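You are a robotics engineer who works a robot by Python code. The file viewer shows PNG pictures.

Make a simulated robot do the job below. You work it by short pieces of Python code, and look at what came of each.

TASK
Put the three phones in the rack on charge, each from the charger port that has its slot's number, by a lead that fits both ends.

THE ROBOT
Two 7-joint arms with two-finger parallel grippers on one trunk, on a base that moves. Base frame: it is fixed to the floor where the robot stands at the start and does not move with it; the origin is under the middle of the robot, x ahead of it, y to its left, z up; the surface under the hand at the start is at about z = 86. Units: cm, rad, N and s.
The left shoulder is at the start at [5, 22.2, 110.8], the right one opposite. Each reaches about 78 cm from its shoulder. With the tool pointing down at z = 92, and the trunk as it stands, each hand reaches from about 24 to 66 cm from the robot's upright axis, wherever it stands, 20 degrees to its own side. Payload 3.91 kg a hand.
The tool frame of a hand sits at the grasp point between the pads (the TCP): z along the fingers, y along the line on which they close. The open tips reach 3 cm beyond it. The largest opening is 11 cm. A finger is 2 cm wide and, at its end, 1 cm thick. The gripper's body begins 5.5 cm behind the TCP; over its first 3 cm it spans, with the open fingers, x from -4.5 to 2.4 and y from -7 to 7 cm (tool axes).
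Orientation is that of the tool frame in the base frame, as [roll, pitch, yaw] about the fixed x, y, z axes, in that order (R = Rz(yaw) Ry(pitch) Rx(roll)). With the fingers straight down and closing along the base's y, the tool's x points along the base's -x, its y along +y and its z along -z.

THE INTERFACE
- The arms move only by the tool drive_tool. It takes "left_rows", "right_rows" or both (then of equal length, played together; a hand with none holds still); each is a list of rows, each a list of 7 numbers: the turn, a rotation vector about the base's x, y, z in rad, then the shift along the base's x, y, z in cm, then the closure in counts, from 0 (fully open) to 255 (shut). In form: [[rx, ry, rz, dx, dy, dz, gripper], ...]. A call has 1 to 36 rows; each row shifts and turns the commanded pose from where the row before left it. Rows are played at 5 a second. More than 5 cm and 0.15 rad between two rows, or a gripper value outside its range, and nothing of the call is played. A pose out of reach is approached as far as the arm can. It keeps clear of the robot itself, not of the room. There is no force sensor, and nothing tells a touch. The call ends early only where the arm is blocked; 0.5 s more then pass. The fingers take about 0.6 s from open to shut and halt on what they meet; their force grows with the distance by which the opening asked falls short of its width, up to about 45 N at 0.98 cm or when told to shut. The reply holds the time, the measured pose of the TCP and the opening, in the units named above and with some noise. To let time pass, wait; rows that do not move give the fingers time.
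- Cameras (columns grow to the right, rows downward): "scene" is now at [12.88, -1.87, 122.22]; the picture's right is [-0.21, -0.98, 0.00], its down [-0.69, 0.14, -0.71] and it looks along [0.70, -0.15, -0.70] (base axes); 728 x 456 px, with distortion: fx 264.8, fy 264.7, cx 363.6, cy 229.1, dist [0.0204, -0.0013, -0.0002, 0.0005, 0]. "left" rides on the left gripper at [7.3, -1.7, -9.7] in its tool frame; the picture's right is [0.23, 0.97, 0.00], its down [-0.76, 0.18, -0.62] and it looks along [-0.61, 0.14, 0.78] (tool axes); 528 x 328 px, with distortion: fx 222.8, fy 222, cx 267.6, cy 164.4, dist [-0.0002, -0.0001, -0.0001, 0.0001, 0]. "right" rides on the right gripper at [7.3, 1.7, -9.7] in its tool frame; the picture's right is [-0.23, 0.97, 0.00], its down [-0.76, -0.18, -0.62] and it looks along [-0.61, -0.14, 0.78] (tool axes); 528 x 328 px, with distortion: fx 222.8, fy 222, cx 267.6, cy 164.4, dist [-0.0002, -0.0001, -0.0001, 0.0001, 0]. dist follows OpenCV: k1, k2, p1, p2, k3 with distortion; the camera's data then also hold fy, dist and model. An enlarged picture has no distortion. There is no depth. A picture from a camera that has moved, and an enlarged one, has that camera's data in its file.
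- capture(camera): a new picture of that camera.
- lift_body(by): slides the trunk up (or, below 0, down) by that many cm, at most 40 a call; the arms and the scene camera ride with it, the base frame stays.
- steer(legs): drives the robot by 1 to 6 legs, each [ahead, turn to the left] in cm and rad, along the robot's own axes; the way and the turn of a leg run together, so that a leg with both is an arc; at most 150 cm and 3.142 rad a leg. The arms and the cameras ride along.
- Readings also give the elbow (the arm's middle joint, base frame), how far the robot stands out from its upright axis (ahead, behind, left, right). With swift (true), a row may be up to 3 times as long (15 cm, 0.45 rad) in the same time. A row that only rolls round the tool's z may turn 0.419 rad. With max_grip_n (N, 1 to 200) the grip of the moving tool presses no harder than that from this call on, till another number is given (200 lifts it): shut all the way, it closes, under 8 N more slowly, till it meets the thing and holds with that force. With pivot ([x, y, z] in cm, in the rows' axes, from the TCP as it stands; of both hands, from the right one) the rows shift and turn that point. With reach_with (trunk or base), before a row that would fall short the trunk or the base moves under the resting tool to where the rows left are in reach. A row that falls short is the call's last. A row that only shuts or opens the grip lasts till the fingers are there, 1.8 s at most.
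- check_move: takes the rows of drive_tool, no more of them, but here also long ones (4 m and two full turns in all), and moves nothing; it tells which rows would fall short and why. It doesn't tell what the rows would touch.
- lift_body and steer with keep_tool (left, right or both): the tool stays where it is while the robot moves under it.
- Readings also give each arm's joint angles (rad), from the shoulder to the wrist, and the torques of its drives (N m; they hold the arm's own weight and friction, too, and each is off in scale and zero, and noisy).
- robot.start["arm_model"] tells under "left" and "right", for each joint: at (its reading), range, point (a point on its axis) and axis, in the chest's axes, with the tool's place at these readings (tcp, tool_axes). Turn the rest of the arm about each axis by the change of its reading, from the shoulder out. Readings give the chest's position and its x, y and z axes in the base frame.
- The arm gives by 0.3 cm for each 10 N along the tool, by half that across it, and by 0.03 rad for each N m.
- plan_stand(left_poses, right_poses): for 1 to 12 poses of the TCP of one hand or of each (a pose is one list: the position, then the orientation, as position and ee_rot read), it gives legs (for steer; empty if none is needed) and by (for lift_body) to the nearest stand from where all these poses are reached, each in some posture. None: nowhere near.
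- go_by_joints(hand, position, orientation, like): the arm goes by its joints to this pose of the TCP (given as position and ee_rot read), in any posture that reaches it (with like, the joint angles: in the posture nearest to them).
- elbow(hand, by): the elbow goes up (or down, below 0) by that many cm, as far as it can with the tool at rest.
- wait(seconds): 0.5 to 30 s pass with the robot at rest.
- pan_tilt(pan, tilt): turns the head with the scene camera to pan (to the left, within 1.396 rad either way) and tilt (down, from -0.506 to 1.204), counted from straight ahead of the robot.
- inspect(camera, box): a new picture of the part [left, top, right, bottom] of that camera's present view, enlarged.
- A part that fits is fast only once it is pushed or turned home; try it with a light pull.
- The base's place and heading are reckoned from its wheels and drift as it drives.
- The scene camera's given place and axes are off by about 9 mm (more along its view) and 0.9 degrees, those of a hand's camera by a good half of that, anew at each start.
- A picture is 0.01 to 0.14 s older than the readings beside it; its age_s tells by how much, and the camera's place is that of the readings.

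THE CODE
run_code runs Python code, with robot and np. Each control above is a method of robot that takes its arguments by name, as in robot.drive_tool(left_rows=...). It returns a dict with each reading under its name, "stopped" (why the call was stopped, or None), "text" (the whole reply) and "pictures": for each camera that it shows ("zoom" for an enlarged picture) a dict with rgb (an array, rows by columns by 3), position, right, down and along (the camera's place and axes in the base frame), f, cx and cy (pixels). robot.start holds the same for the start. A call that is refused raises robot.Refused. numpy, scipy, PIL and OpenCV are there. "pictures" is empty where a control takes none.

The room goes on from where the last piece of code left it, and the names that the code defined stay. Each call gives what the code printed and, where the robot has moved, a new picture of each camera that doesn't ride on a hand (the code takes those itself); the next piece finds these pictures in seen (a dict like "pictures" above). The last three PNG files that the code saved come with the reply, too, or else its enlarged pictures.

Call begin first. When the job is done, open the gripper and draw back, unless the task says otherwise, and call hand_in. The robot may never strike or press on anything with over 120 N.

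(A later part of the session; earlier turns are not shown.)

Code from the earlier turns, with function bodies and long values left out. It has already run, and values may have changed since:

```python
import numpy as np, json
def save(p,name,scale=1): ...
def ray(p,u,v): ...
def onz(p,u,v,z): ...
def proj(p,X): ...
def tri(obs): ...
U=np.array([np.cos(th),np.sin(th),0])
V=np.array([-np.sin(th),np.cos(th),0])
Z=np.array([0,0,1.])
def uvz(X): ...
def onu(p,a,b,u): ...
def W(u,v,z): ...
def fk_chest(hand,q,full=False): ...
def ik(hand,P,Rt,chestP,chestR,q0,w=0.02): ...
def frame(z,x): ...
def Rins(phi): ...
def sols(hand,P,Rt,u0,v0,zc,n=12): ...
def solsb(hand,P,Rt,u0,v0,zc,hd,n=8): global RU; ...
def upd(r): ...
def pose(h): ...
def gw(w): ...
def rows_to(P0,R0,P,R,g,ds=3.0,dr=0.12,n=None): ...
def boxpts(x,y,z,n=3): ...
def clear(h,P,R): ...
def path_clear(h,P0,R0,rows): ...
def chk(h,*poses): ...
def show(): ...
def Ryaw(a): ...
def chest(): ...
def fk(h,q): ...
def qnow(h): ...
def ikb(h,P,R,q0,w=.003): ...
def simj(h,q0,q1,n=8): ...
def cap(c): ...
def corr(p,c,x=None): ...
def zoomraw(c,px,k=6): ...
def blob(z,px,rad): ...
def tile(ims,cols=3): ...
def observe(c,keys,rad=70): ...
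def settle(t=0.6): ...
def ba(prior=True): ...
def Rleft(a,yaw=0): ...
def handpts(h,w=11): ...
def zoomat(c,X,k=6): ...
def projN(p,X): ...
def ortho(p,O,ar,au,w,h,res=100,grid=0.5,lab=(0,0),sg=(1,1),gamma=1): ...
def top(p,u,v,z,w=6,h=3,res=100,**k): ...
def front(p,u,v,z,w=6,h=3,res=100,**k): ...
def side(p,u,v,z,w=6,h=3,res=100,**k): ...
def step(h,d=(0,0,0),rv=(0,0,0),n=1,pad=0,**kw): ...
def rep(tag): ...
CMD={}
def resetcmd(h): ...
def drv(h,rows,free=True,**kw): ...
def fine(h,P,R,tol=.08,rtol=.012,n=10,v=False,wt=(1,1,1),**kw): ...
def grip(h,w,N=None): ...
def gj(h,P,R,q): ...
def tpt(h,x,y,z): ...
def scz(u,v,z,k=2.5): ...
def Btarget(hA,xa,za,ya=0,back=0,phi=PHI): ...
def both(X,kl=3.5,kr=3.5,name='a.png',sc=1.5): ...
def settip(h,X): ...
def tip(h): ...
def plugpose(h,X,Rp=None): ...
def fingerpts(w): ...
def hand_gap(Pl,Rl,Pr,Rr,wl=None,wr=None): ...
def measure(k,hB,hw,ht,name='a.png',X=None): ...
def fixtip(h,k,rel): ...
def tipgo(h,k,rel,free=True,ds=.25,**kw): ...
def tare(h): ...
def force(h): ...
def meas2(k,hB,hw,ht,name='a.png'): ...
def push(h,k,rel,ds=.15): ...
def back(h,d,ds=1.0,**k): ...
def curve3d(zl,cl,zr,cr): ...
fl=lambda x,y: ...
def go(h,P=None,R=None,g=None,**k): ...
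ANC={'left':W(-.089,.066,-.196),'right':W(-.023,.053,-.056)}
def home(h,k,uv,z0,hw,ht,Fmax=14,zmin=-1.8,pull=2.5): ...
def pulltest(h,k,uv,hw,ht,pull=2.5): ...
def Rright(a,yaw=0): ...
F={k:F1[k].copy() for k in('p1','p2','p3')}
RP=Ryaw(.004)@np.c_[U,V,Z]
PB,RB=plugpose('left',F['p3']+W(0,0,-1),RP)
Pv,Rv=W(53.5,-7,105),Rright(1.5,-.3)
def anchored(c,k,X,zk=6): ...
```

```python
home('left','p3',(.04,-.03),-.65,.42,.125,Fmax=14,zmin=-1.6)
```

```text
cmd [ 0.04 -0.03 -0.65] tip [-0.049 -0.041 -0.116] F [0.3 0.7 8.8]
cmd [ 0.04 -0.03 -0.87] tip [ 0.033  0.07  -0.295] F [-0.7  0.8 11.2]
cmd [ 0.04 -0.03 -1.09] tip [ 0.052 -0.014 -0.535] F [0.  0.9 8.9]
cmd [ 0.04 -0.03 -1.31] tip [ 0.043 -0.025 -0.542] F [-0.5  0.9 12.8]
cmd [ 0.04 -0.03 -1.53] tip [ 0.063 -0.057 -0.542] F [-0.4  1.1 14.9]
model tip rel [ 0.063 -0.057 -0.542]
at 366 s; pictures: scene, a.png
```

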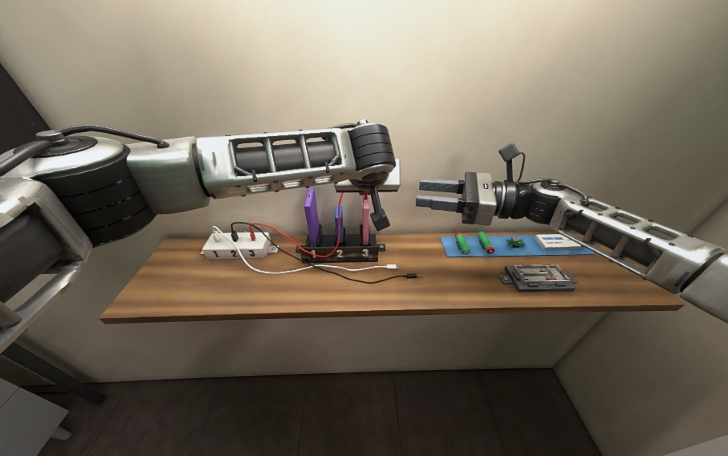

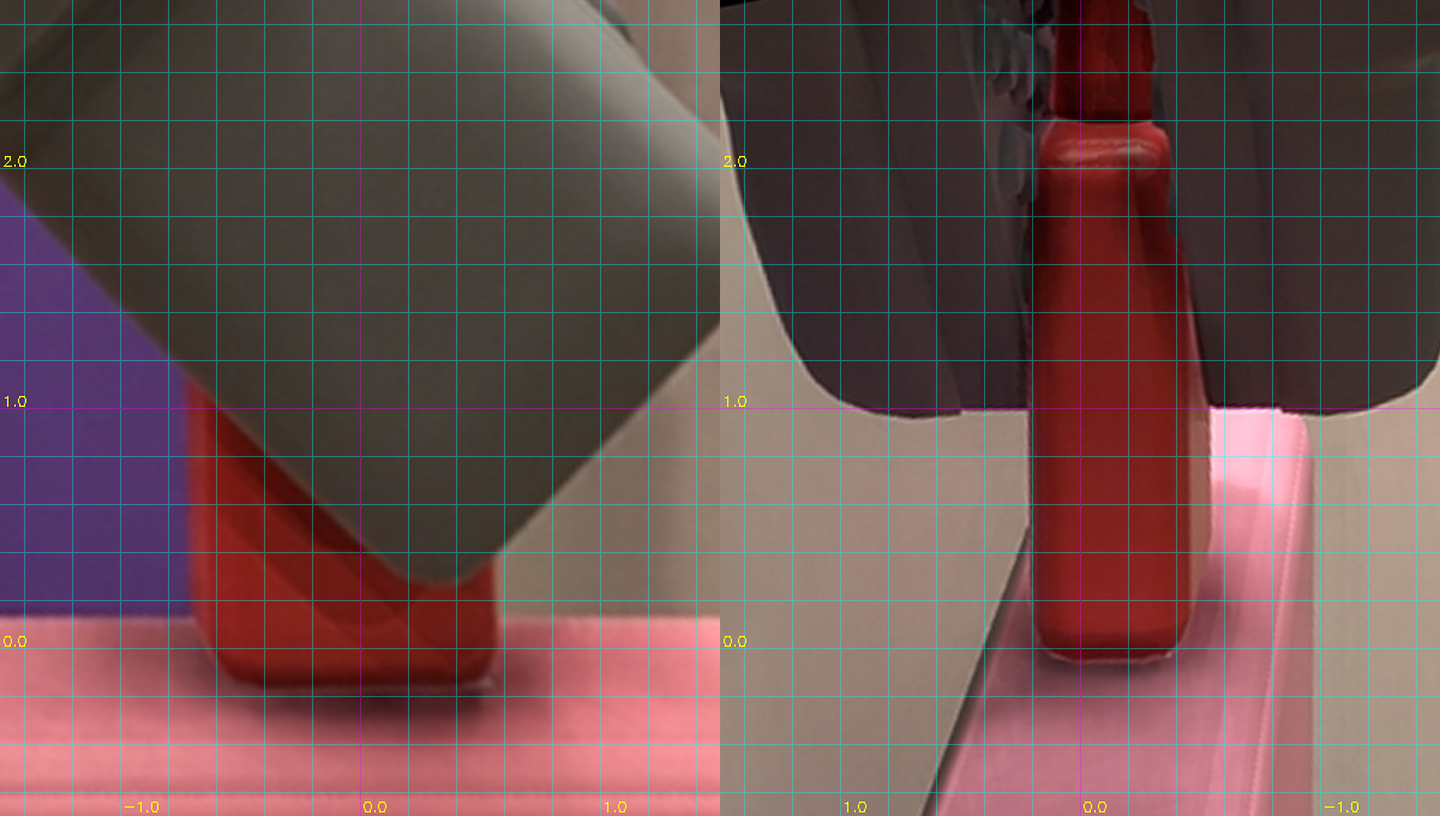

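```python
pulltest('left','p3',(.05,-.03),.42,.125,pull=1.5)
```

```text
cmd [ 0.05  -0.03  -0.892] tip [ 0.055 -0.045 -0.536] F [1.2 0.6 6.8]
cmd [ 0.05  -0.03  -0.642] tip [ 0.035 -0.017 -0.55 ] F [1.6 0.3 1.9]
cmd [ 0.05  -0.03  -0.492] tip [ 0.039 -0.018 -0.538] F [1.2 0.3 0.5]
cmd [ 0.05  -0.03  -0.342] tip [ 0.034 -0.006 -0.533] F [ 0.4  0.1 -2.1]
model tip rel [ 0.034 -0.006 -0.533]
at 368 s; pictures: scene, b.png
```

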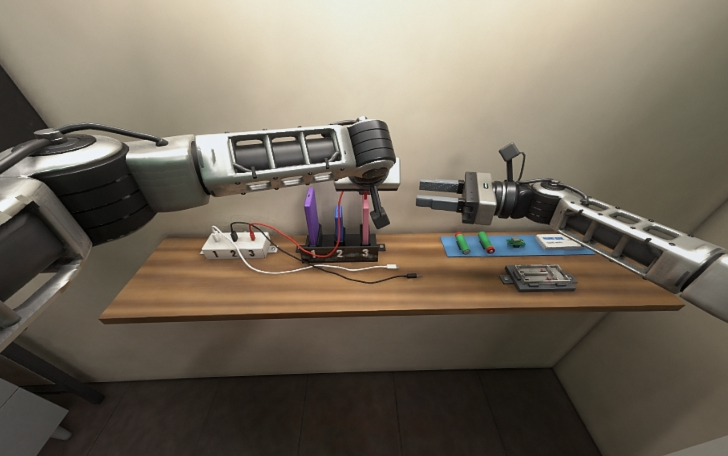

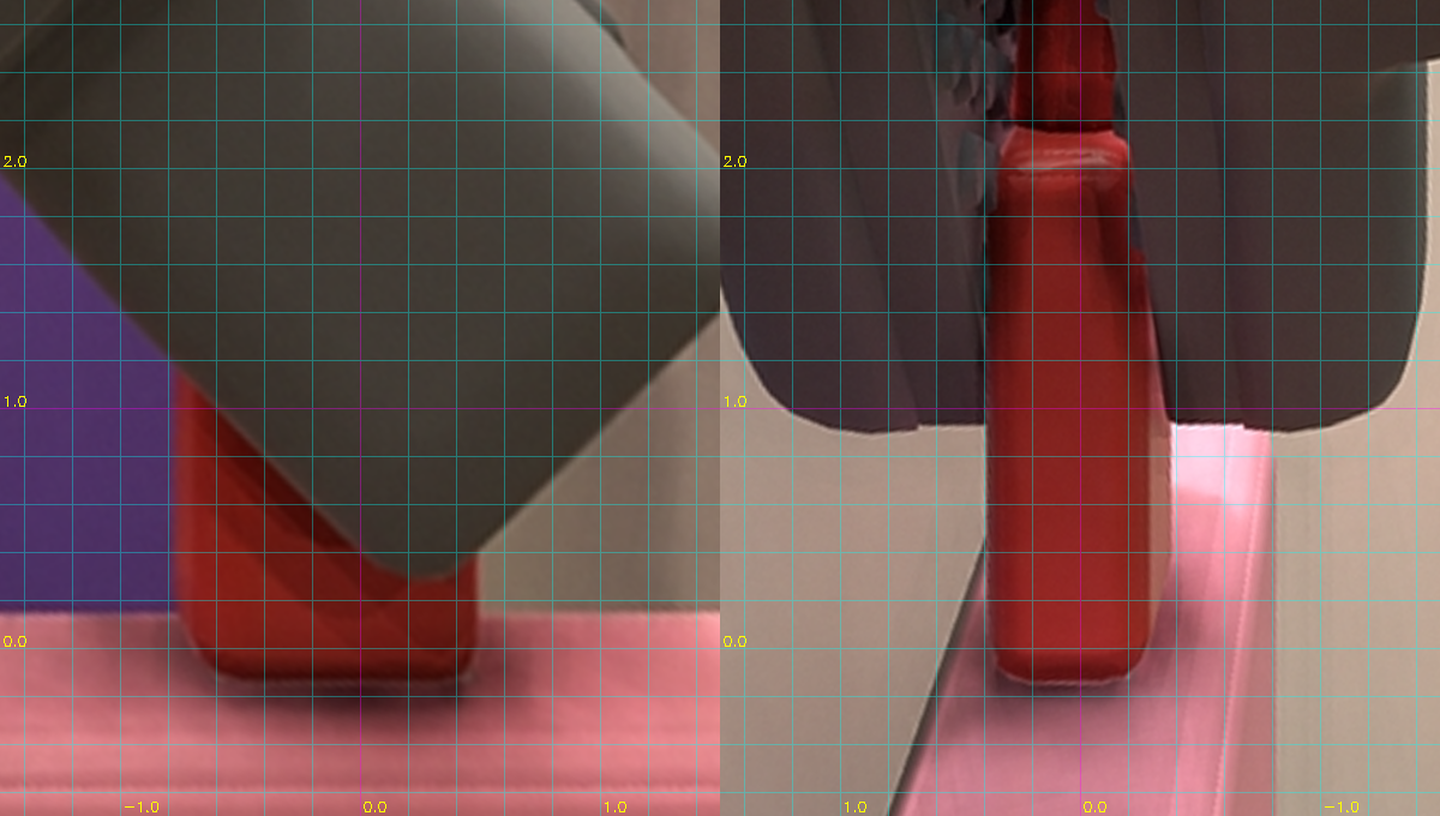

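```python
push('left','p3',(.04,-.02,-.8),ds=.25)
grip('left',1.9)
back('left',5,minc=-9)
go('left',W(46,8,113),Rins(.7))
zl,zr=both(W(57,11,100),1.6,1.4)
go('left',W(42,28,112),Ryaw(-.3)@Rins(.55))
save(scz(53,16,95,2.2),'c.png',1.5);show()
```

```text
cmd [ 0.04 -0.02 -0.8 ] tip [ 0.063 -0.021 -0.547] F [0.1 0.6 3.4]
left width 1.85
left [ 42.145  27.736 111.97 ] z [ 0.5   -0.156 -0.852] x [-0.813  0.255 -0.524] w 1.85 q [ 1.552  1.08  -1.244  2.145  1.342 -1.443  0.782] el [ 18.35   54.774 120.32 ]
right [ 53.597  -6.907 105.01 ] z [ 0.291  0.955 -0.067] x [0.017 0.065 0.998] w 5.0 q [ 1.072  0.757 -1.187  1.232 -0.353  0.881 -1.641] el [ 20.846 -34.261 109.6  ]
chest [-1.55, 8.29, 119.98] t 374.5
at 374 s; pictures: scene, a.png, c.png
```

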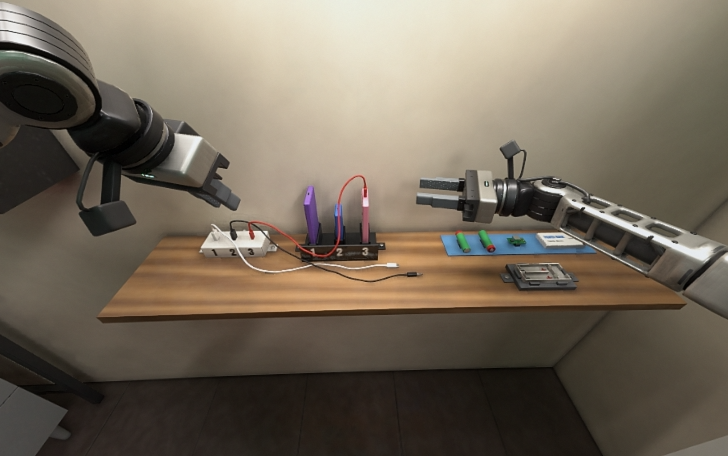

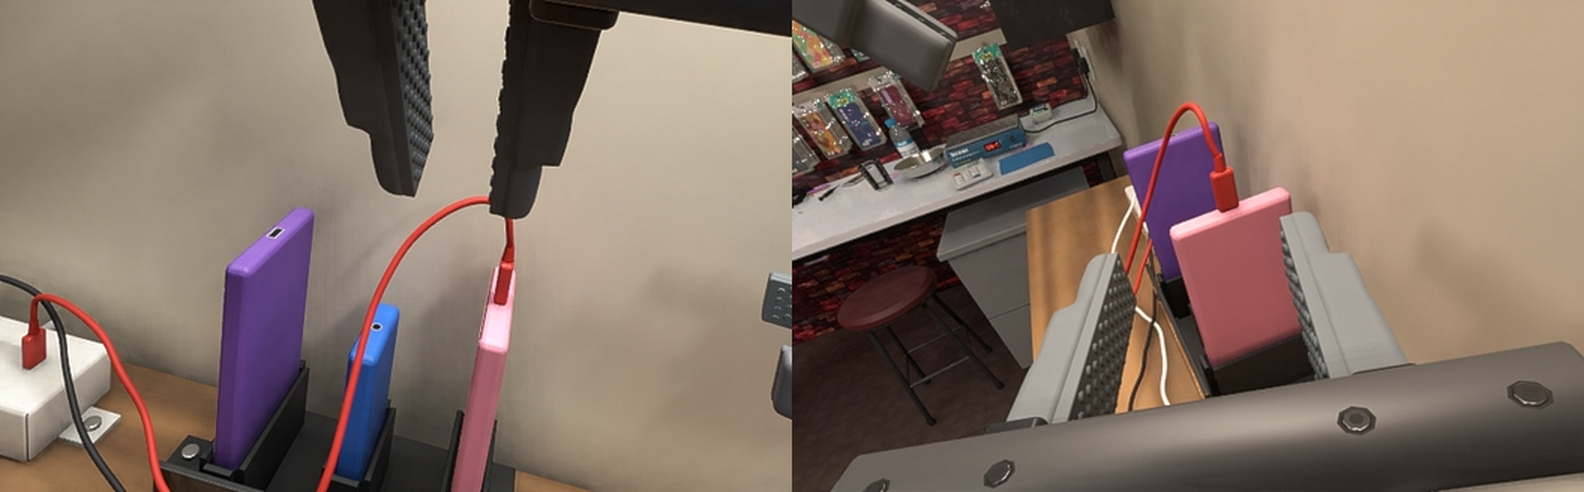

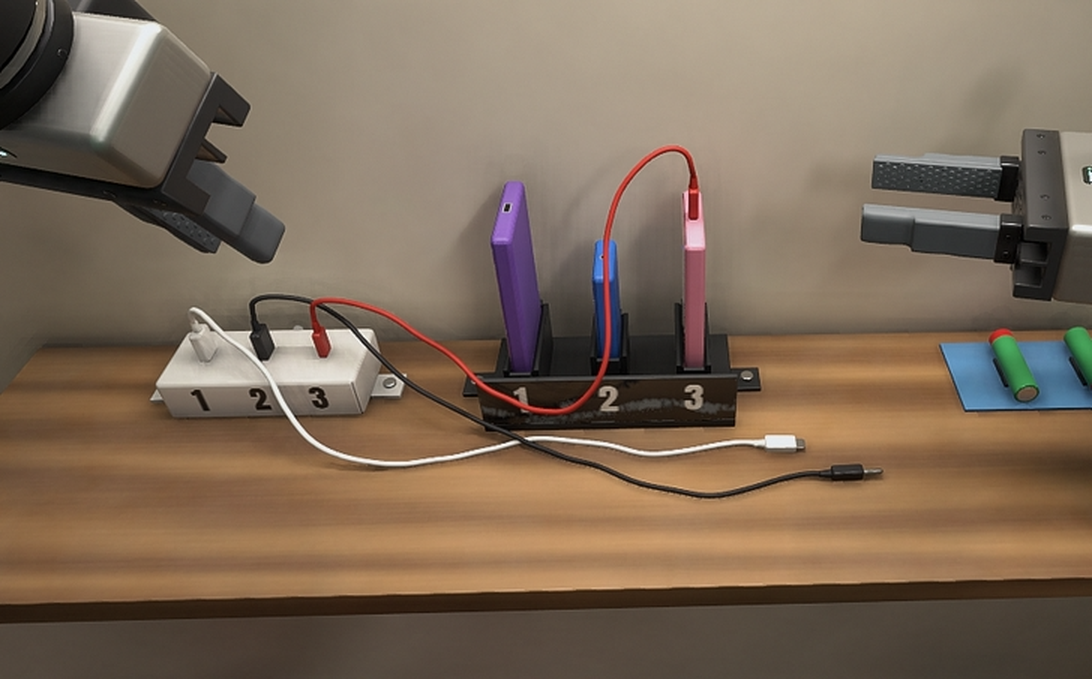

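```python
w1=(W(46,-8,103),Rright(1.3,-.1));w2=(W(47,-7,97),Rright(.4));w3=(W(48.73,-5.32,92.5),Rright(0))
chk('right',w1,w2,w3)
go('right',*w1,g=gw(2.0),minc=1.5);go('right',*w2,minc=1.5);go('right',*w3,minc=1.2)
for zz in(91,90.6,90.4): go('right',W(48.73,-5.32,zz),Rright(0),ds=1)
zr=zoomat('right',W(48.73,-4.3,86.8),3.5)
save(top(zr,48.73,-4.3,86.85,6,4,150),'c.png');show()
```

```text
clear (np.float64(6.0), 'wall') clear (np.float64(8.7), 'wall') clear (np.float64(1.8), 'ph3') every row is in reach
left [ 42.125  27.772 111.98 ] z [ 0.501 -0.157 -0.851] x [-0.813  0.253 -0.525] w 1.85 q [ 1.529  1.068 -1.196  2.138  1.346 -1.477  0.777] el [ 18.997  54.615 119.22 ]
right [48.853 -5.229 90.45 ] z [-0.001 -0.    -1.   ] x [-0.002  1.     0.   ] w 2.02 q [ 1.55   0.375 -1.887  1.26  -1.487  1.257 -0.726] el [ 28.978 -24.631 118.16 ]
chest [-1.45, 8.31, 119.36] t 380.9
at 381 s; pictures: scene, c.png
```

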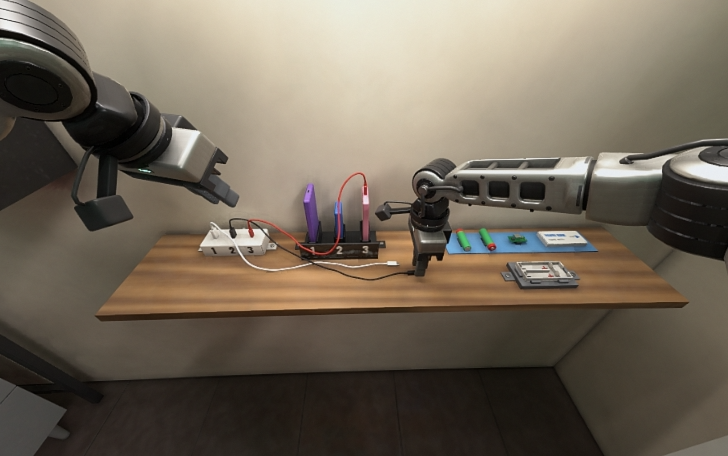

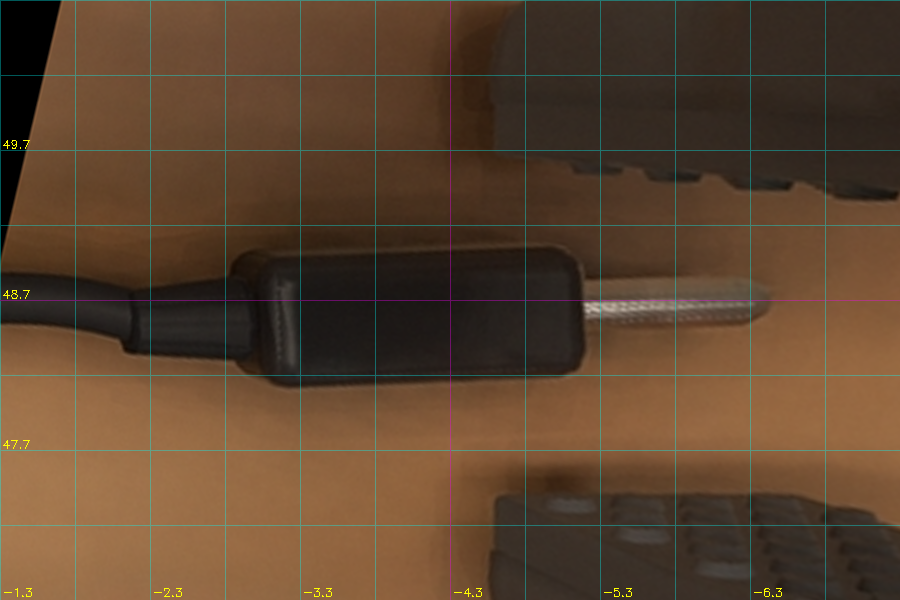

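```python
Rg=Rright(0,.04)
fine('right',W(48.66,-5.47,89.15),Rg,tol=.09,n=14);Pg=uvz(pose('right')[0]);print(Pg)
grip('right',0,25)
go('right',W(47,-5,92),Rg,ds=1)
save(zoomat('right',tpt('right',1.2,0,2.5),3.5),'c.png')
go('right',W(45,0,96),Rright(.7),dr=.08,ds=1.5)
go('right',W(44.5,7,99),Rright(np.pi/2),dr=.08,ds=1.5)
za=Pg[2]-86.43
PB,RB=Btarget('right',.95,za,back=3.0)
S_=scz(50,16,94,2)
t=chk('left',(W(38,15,110),RB),(W(39,10,107),RB),(PB,RB))
assert 'every row' in t
go('left',W(38,15,110),RB,g=gw(2.4));go('left',W(39,10,107),RB);go('left',PB,RB,ds=1.5)
X=tpt('right',1.6,0,za);zl,zr=both(X);u_,v_,z_=uvz(X);print(za,uvz(X))
save(S_,'a.png',1.5)
save(tile([side(zr,u_,v_-.43,z_,5,5,gamma=.6),front(zl,u_-.43,v_,z_,5,5,gamma=.6)],2),'b.png',1.3);show()
```

```text
right fine 8 err [ 0.018 -0.008  0.05 ] [0.002 0.001 0.003]
[48.678 -5.478 89.2  ]
right width 0.82
clear (np.float64(19.1), 'wall') clear (np.float64(20.2), 'ph1') clear (np.float64(17.1), 'ph1') every row is in reach
2.769999999999996 [ 44.71    9.653 100.394]
left [ 41.231   9.562 104.7  ] z [ 0.708 -0.006 -0.707] x [-0.707  0.002 -0.708] w 2.4 q [ 1.489  0.386 -1.539  2.103  0.721 -1.714  1.663] el [ 30.897  38.279 116.94 ]
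right [44.708  6.88  98.8  ] z [-0.002  1.    -0.002] x [0.004 0.002 1.   ] w 0.82 q [ 0.845  0.522 -1.091  1.344 -0.552  0.909 -1.669] el [ 21.452 -28.351 102.01 ]
chest [-1.41, 8.4, 119.42] t 396.7
at 397 s; pictures: scene, c.png, a.png, b.png
```

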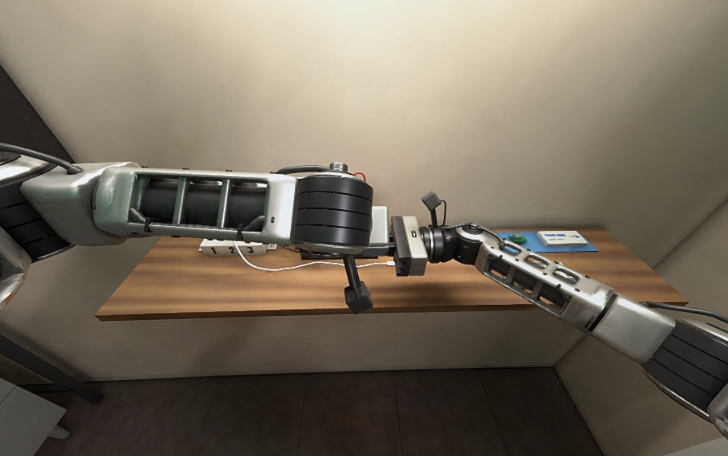

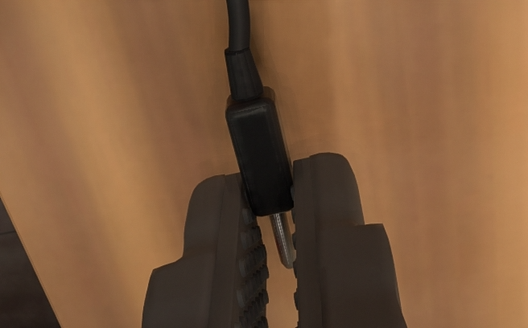

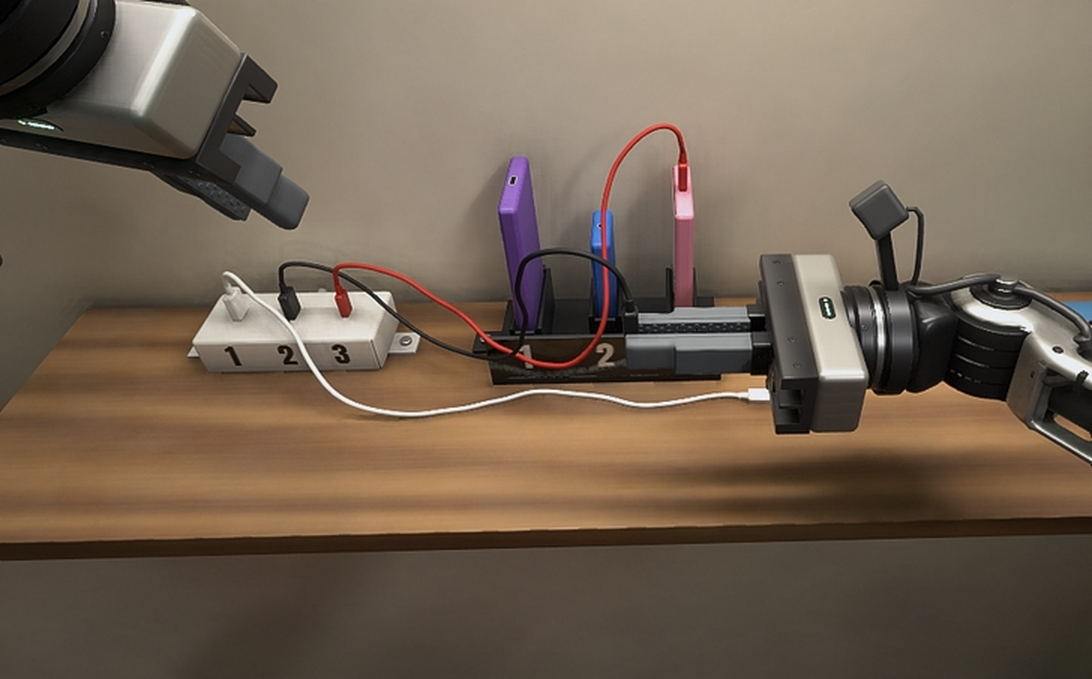

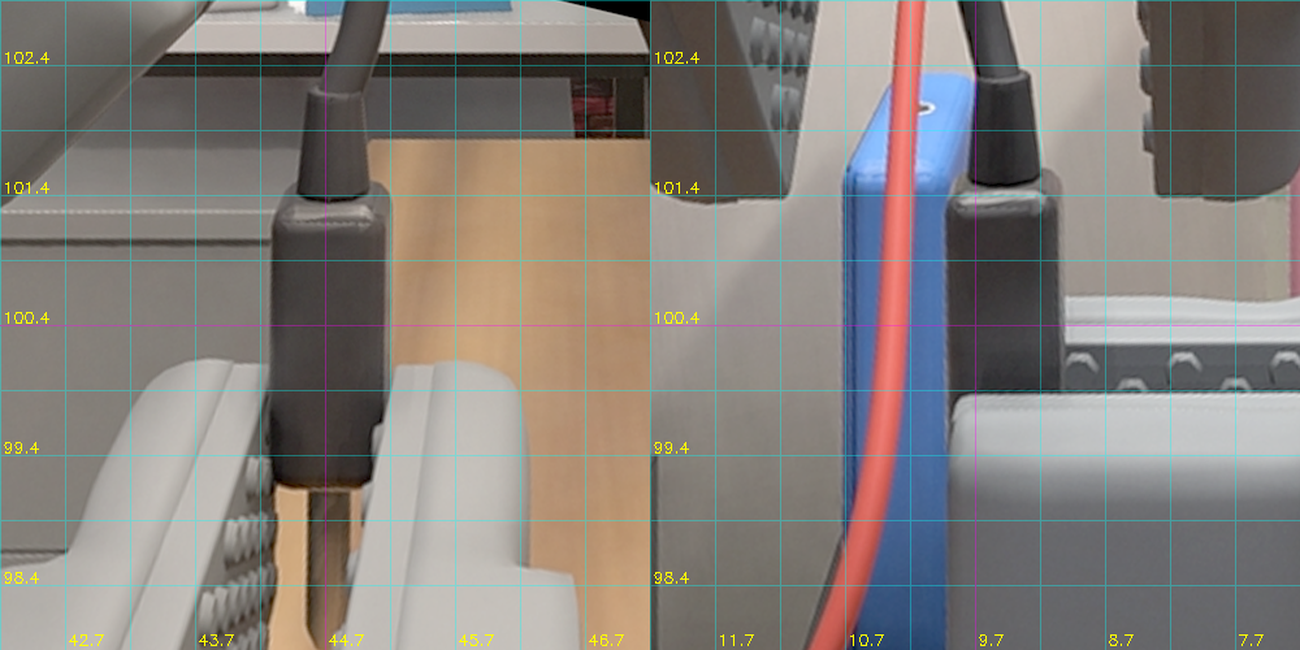

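```python
for b in(.9,.7,.5): go('left',*Btarget('right',.98,2.62,back=b),ds=.8)
PB,RB=Btarget('right',.98,2.62);fine('left',PB,RB,tol=.09,wt=(.8,1,.8),n=14)
zl,zr=both(X)
print(uvz(X),'apex',uvz(tpt('left',1,0,3)))
save(tile([side(zr,u_,v_-.43,z_,5,5,gamma=.6),front(zl,u_-.43,v_,z_,5,5,gamma=.6)],2),'b.png',1.3)
```

```text
left fine 1 err [0.049 0.047 0.045] [-0.003 -0.002 -0.002]
[ 44.71    9.653 100.394] apex [44.752  9.547 99.824]
at 399 s; pictures: scene, a.png, b.png
```

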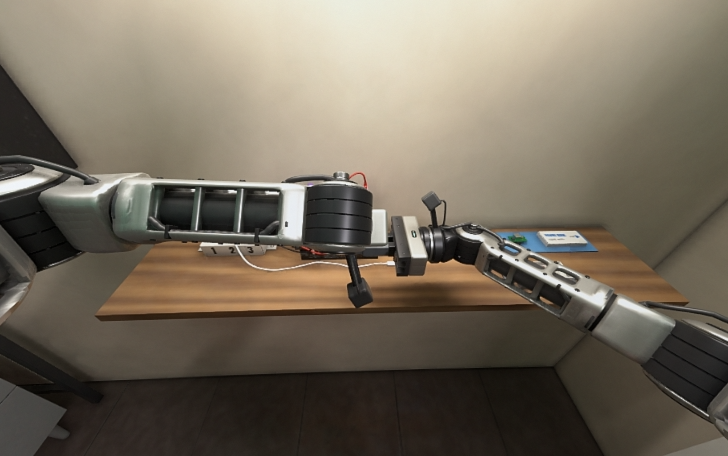

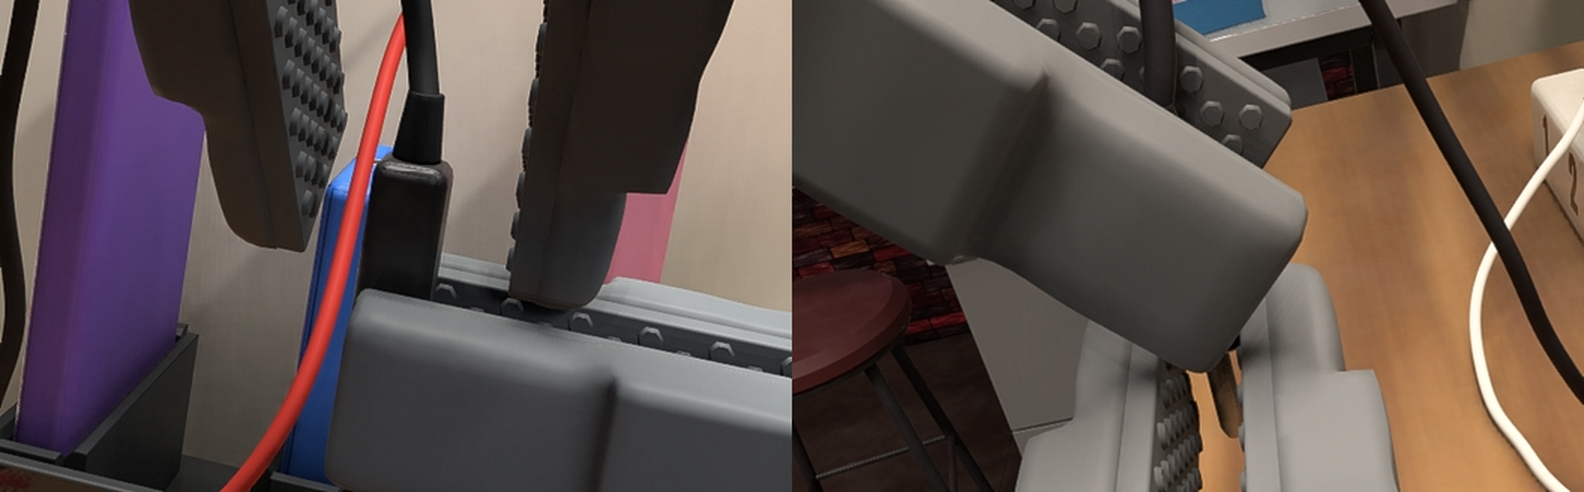

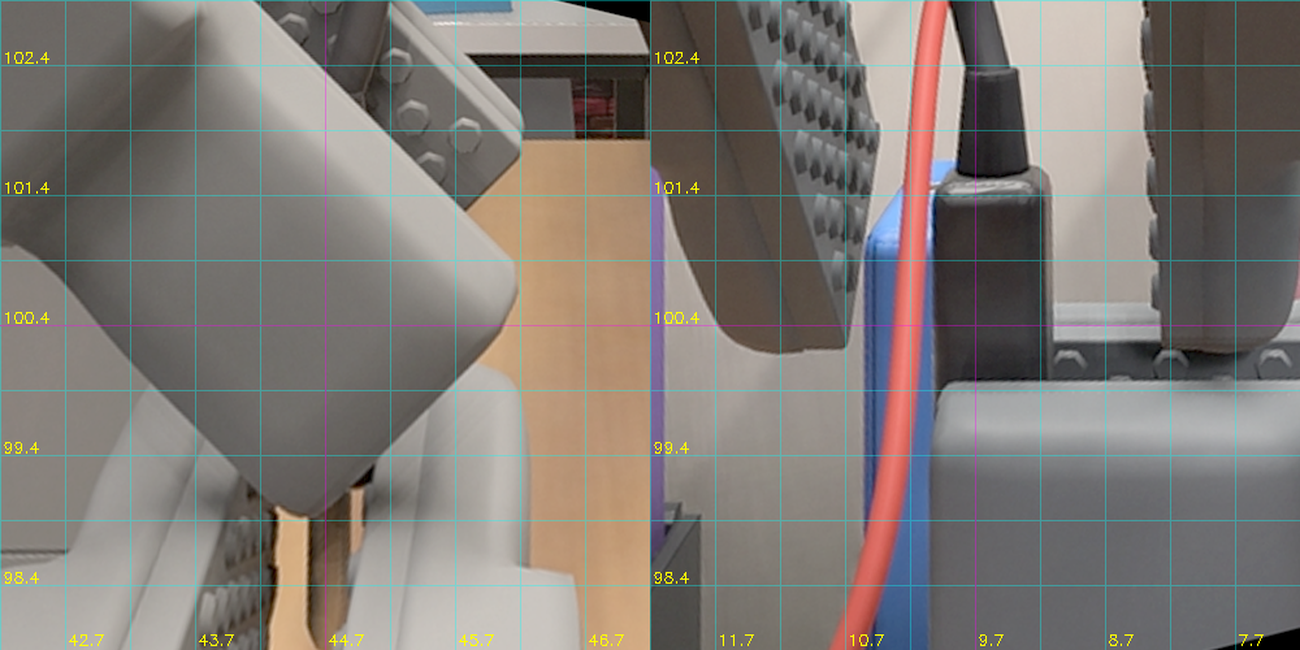

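```python
grip('left',0,40);grip('right',2.2)
go('right',CMD['right'][0]+W(0,0,-.5),ds=.5)
go('right',CMD['right'][0]+W(0,-4,-.5),ds=1)
Xb=tpt('left',1,0,3)
zl,zr=both(Xb,name='b.png')
u_,v_,z_=uvz(Xb);print(uvz(Xb))
save(tile([side(zr,u_,v_,z_,5,5,gamma=.7),front(zl,u_,v_,z_,5,5,gamma=.7)],2),'c.png',1.3);show()
```

```text
left width 0.78
right width 2.21
[44.738  9.588 99.815]
left [ 43.317   9.584 102.64 ] z [ 0.709  0.001 -0.705] x [-0.705  0.    -0.709] w 0.78 q [ 1.454  0.384 -1.569  2.023  0.668 -1.646  1.632] el [ 30.659  38.158 116.01 ]
right [44.678  2.885 97.71 ] z [-0.003  1.    -0.   ] x [0.001 0.    1.   ] w 2.21 q [ 0.81   0.586 -1.052  1.319 -0.527  1.002 -1.707] el [ 19.865 -30.094 102.36 ]
chest [-1.4, 8.4, 119.42] t 403.5
at 404 s; pictures: scene, b.png, c.png
```

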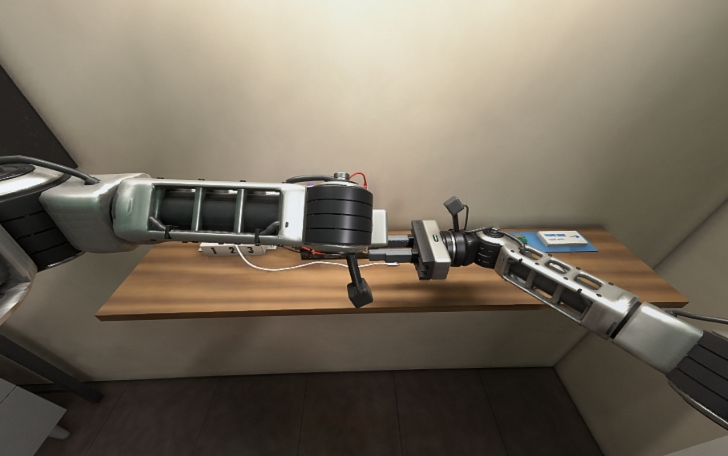

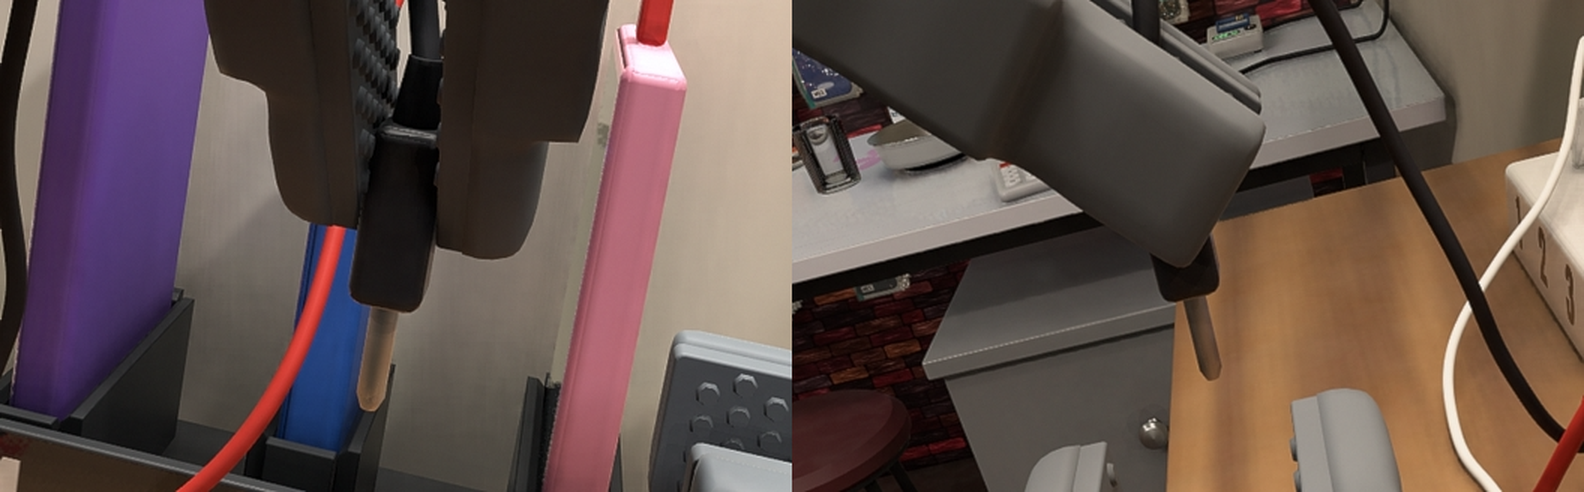

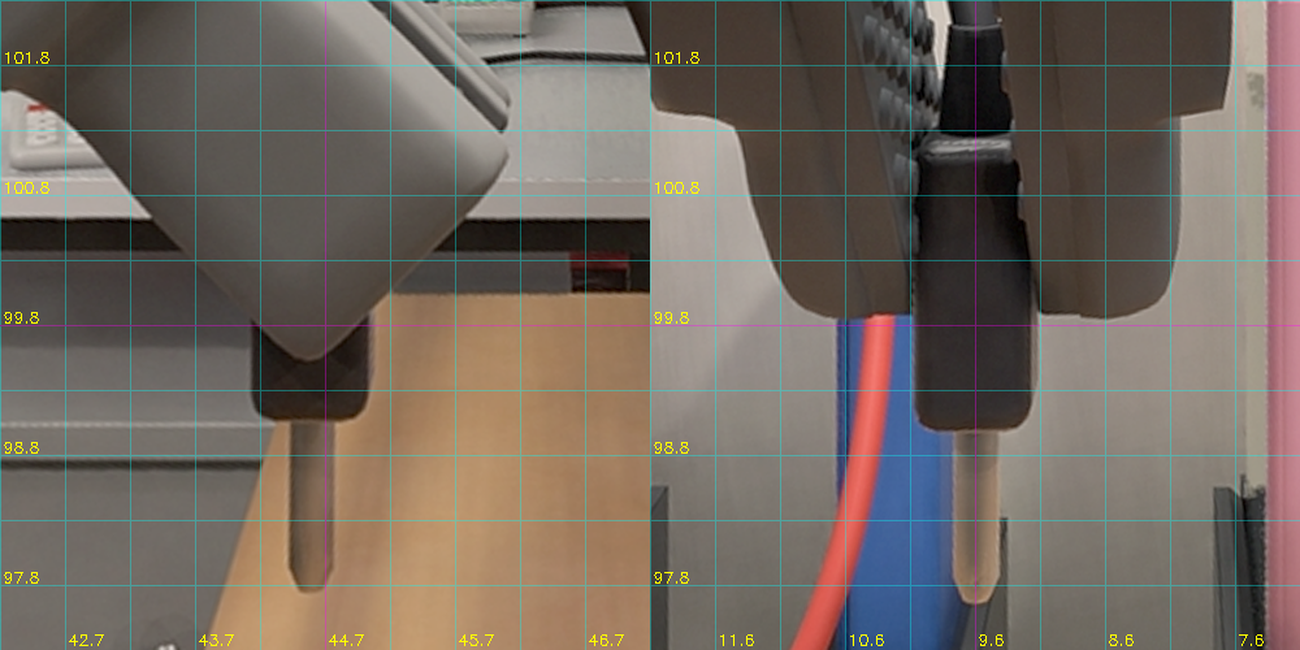

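```python
settip('left',W(44.72,9.59,97.72))
PB,RB=plugpose('left',F['p2']+W(0,0,-2),RP)
Pv,Rv=W(47.5,-2.5,106),Rright(1.42,-.55)
print(hand_gap(PB,RB,Pv,Rv,.8,5),clear('right',Pv,Rv),clear('left',PB,RB))
go('right',W(44,-4,99),Rright(1.55,-.1),minc=1.5);go('left',*plugpose('left',W(47,14.5,100),RP),ds=1.5)
go('right',Pv,Rv,g=gw(5),minc=1.5)
go('left',*plugpose('left',W(52.5,14.7,99.5),RP),ds=1.2)
zl,zr=both(F['p2']+W(-2,0,2),1.5,2);show()
```

```text
4.0752005889151715 (np.float64(11.9), 'wall') (np.float64(3.0), 'ph1')
left [ 51.027  14.638 104.34 ] z [ 0.707 -0.001 -0.707] x [-0.707  0.    -0.707] w 0.78 q [ 1.468  0.524 -1.513  1.845  0.717 -1.435  1.389] el [ 29.263  42.17  117.25 ]
right [ 47.6    -2.335 105.84 ] z [ 0.515  0.844 -0.15 ] x [0.078 0.128 0.989] w 5.01 q [ 1.073  0.96  -1.306  1.847 -0.737  0.206 -1.164] el [ 17.251 -38.335 111.32 ]
chest [-1.36, 8.33, 119.77] t 408.5
at 408 s; pictures: scene, a.png
```

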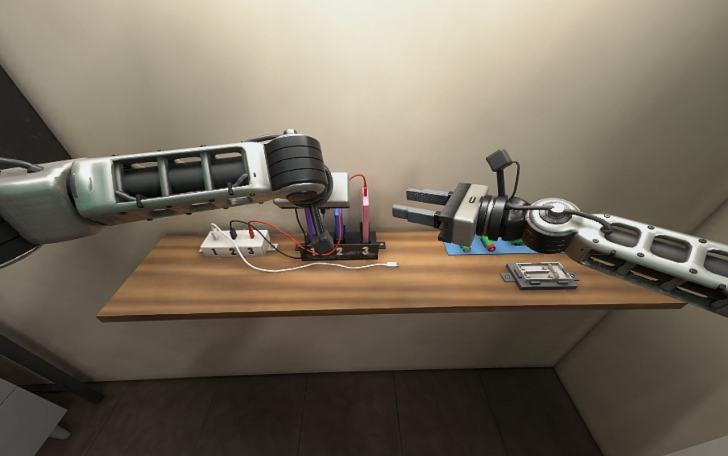

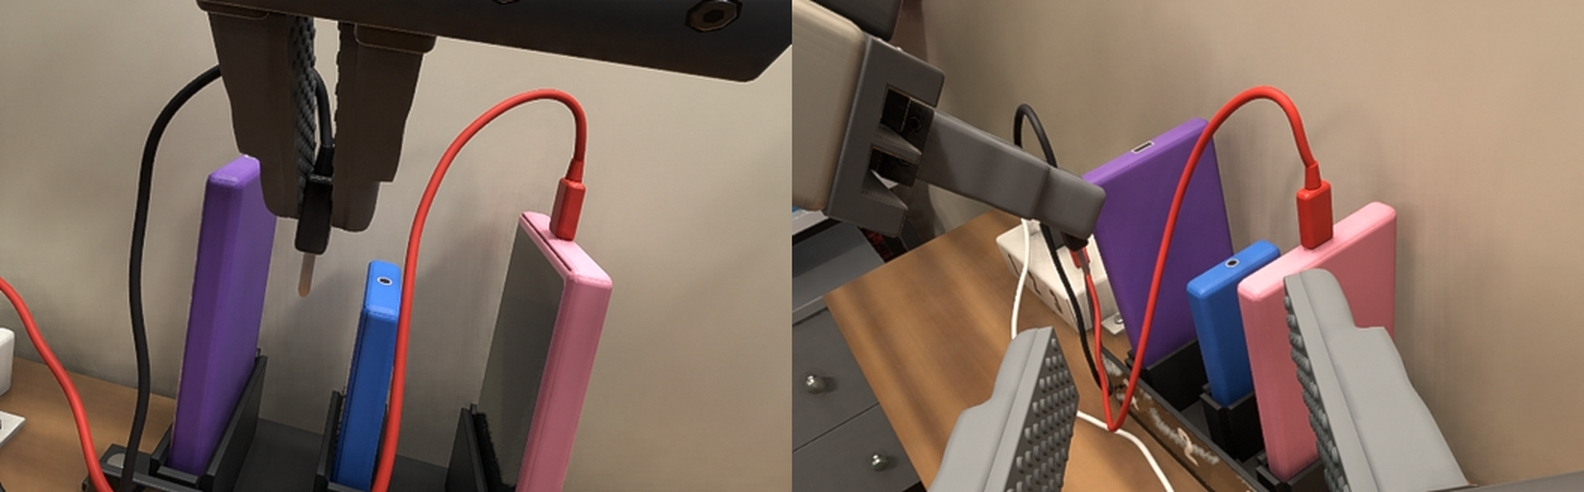

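```python
for X in[W(55,13.8,98.9),W(56.2,12.2,98.8),F['p2']+W(0,0,.95),F['p2']+W(0,0,.9)]:
    go('left',*plugpose('left',X,RP),ds=.6)
zA,zB=measure('p2','left',0,0)
zl,zr=both(F['p2']+W(-1,0,2),1.5,2,name='b.png')
```

```text
right anchor shift [-0.17   0.068 -0.052]
left anchor shift [-0.031  0.031 -0.047]
model tip rel [0.006 0.018 0.96 ] camA rel [-14.47  -23.458  16.726] camB rel [-13.523  -1.496   7.77 ]
at 413 s; pictures: scene, a.png, b.png
```

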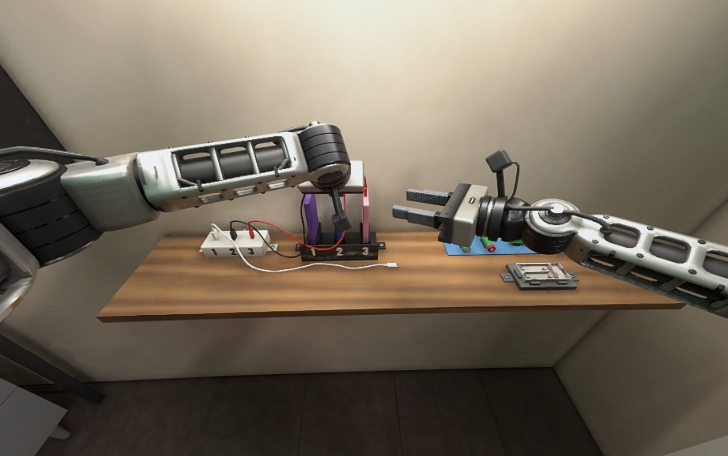

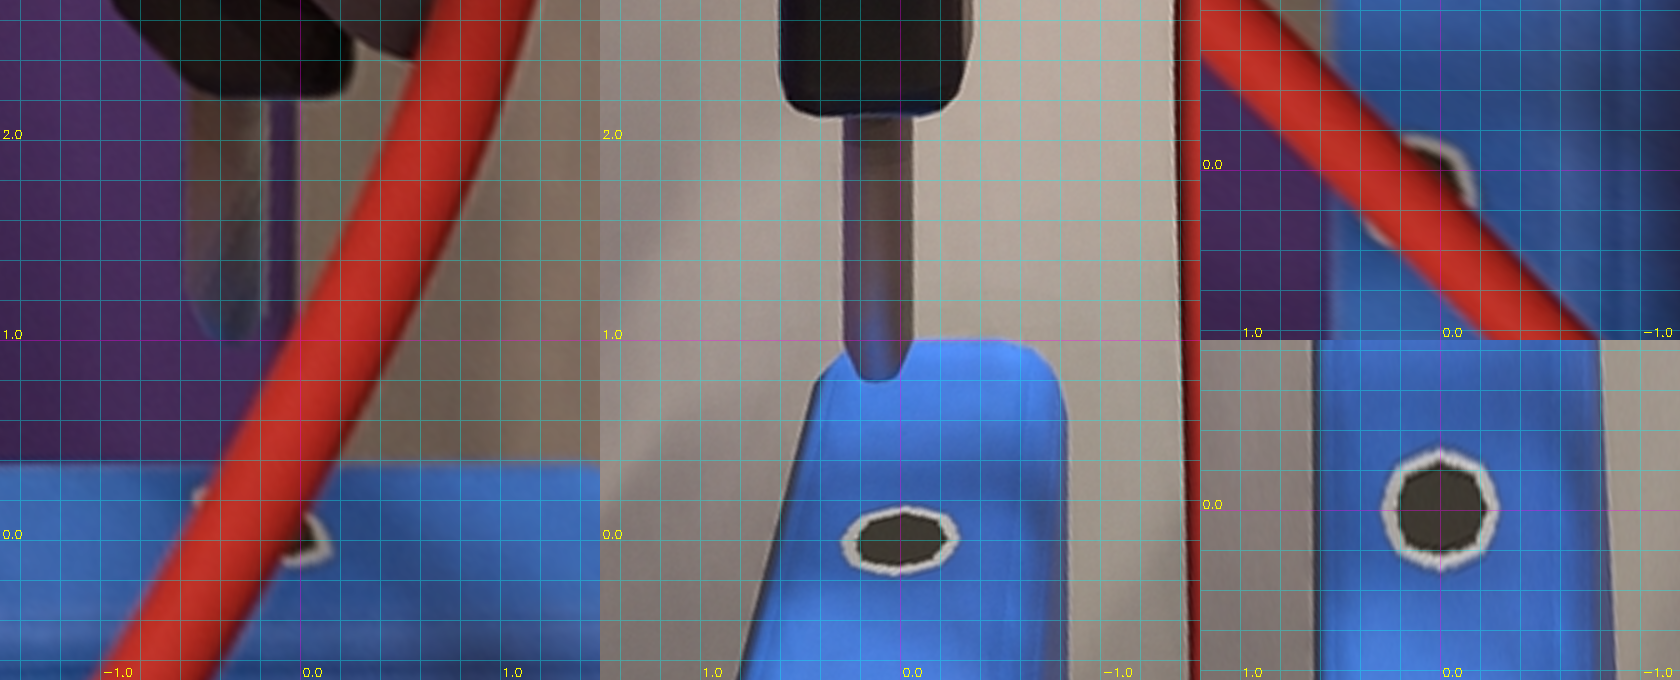

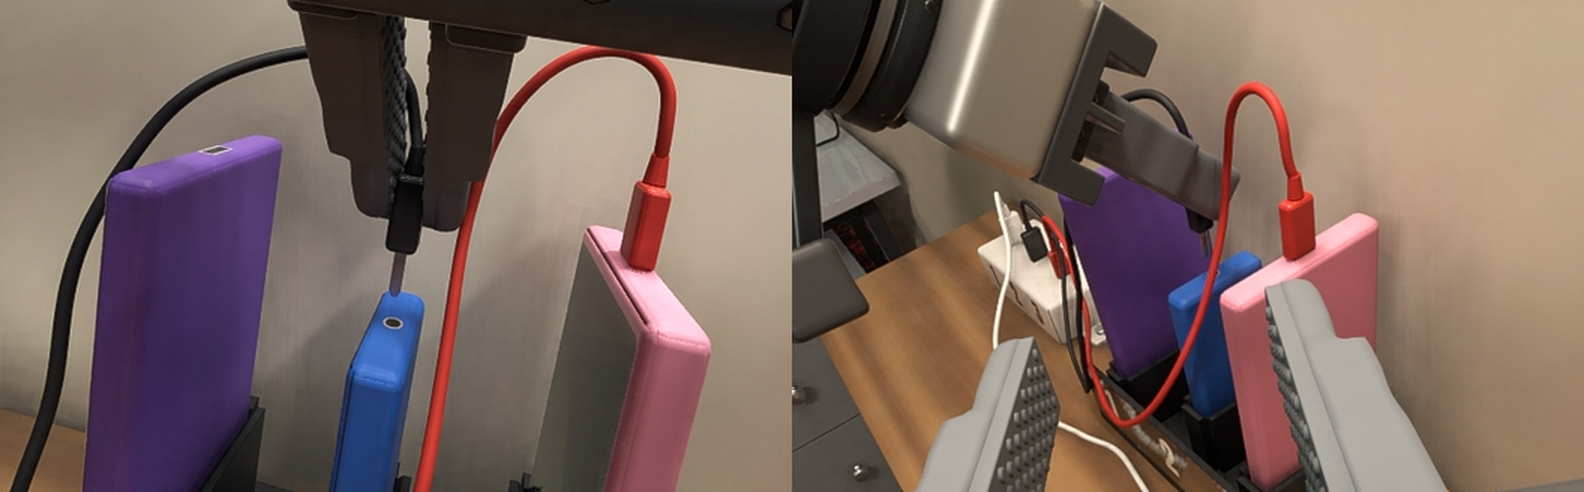

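```python
fixtip('left','p2',(-.11,.10,.85))
Pv,Rv=W(49.7,-2.5,107.5),Rright(1.38,-.45)
print(hand_gap(PB,RB,Pv,Rv,.8,5),clear('right',Pv,Rv))
go('right',Pv,Rv,minc=1.5)
for zz in(.7,.6): tipgo('left','p2',(0,0,zz))
zA,zB=measure('p2','left',0,0)
```

```text
4.056174844289107 (np.float64(8.8), 'wall')
tip [0.103 0.112 0.6  ] cmd [0.  0.  0.7] rot err [-0.    -0.    -0.001] tq [14.08, 0.11, 6.29, 0.66, -0.64, 0.21, -0.08]
tip [0.091 0.119 0.6  ] cmd [0.  0.  0.6] rot err [ 0.    -0.    -0.001] tq [14.39, 0.45, 6.17, 0.83, -0.59, 0.13, 0.02]
right anchor shift [-0.661 -0.016 -0.451]
left anchor shift [-0.042 -0.072 -0.089]
model tip rel [0.091 0.119 0.6  ] camA rel [-11.805 -23.557  18.138] camB rel [-13.409  -1.568   7.657]
at 415 s; pictures: scene, a.png
```

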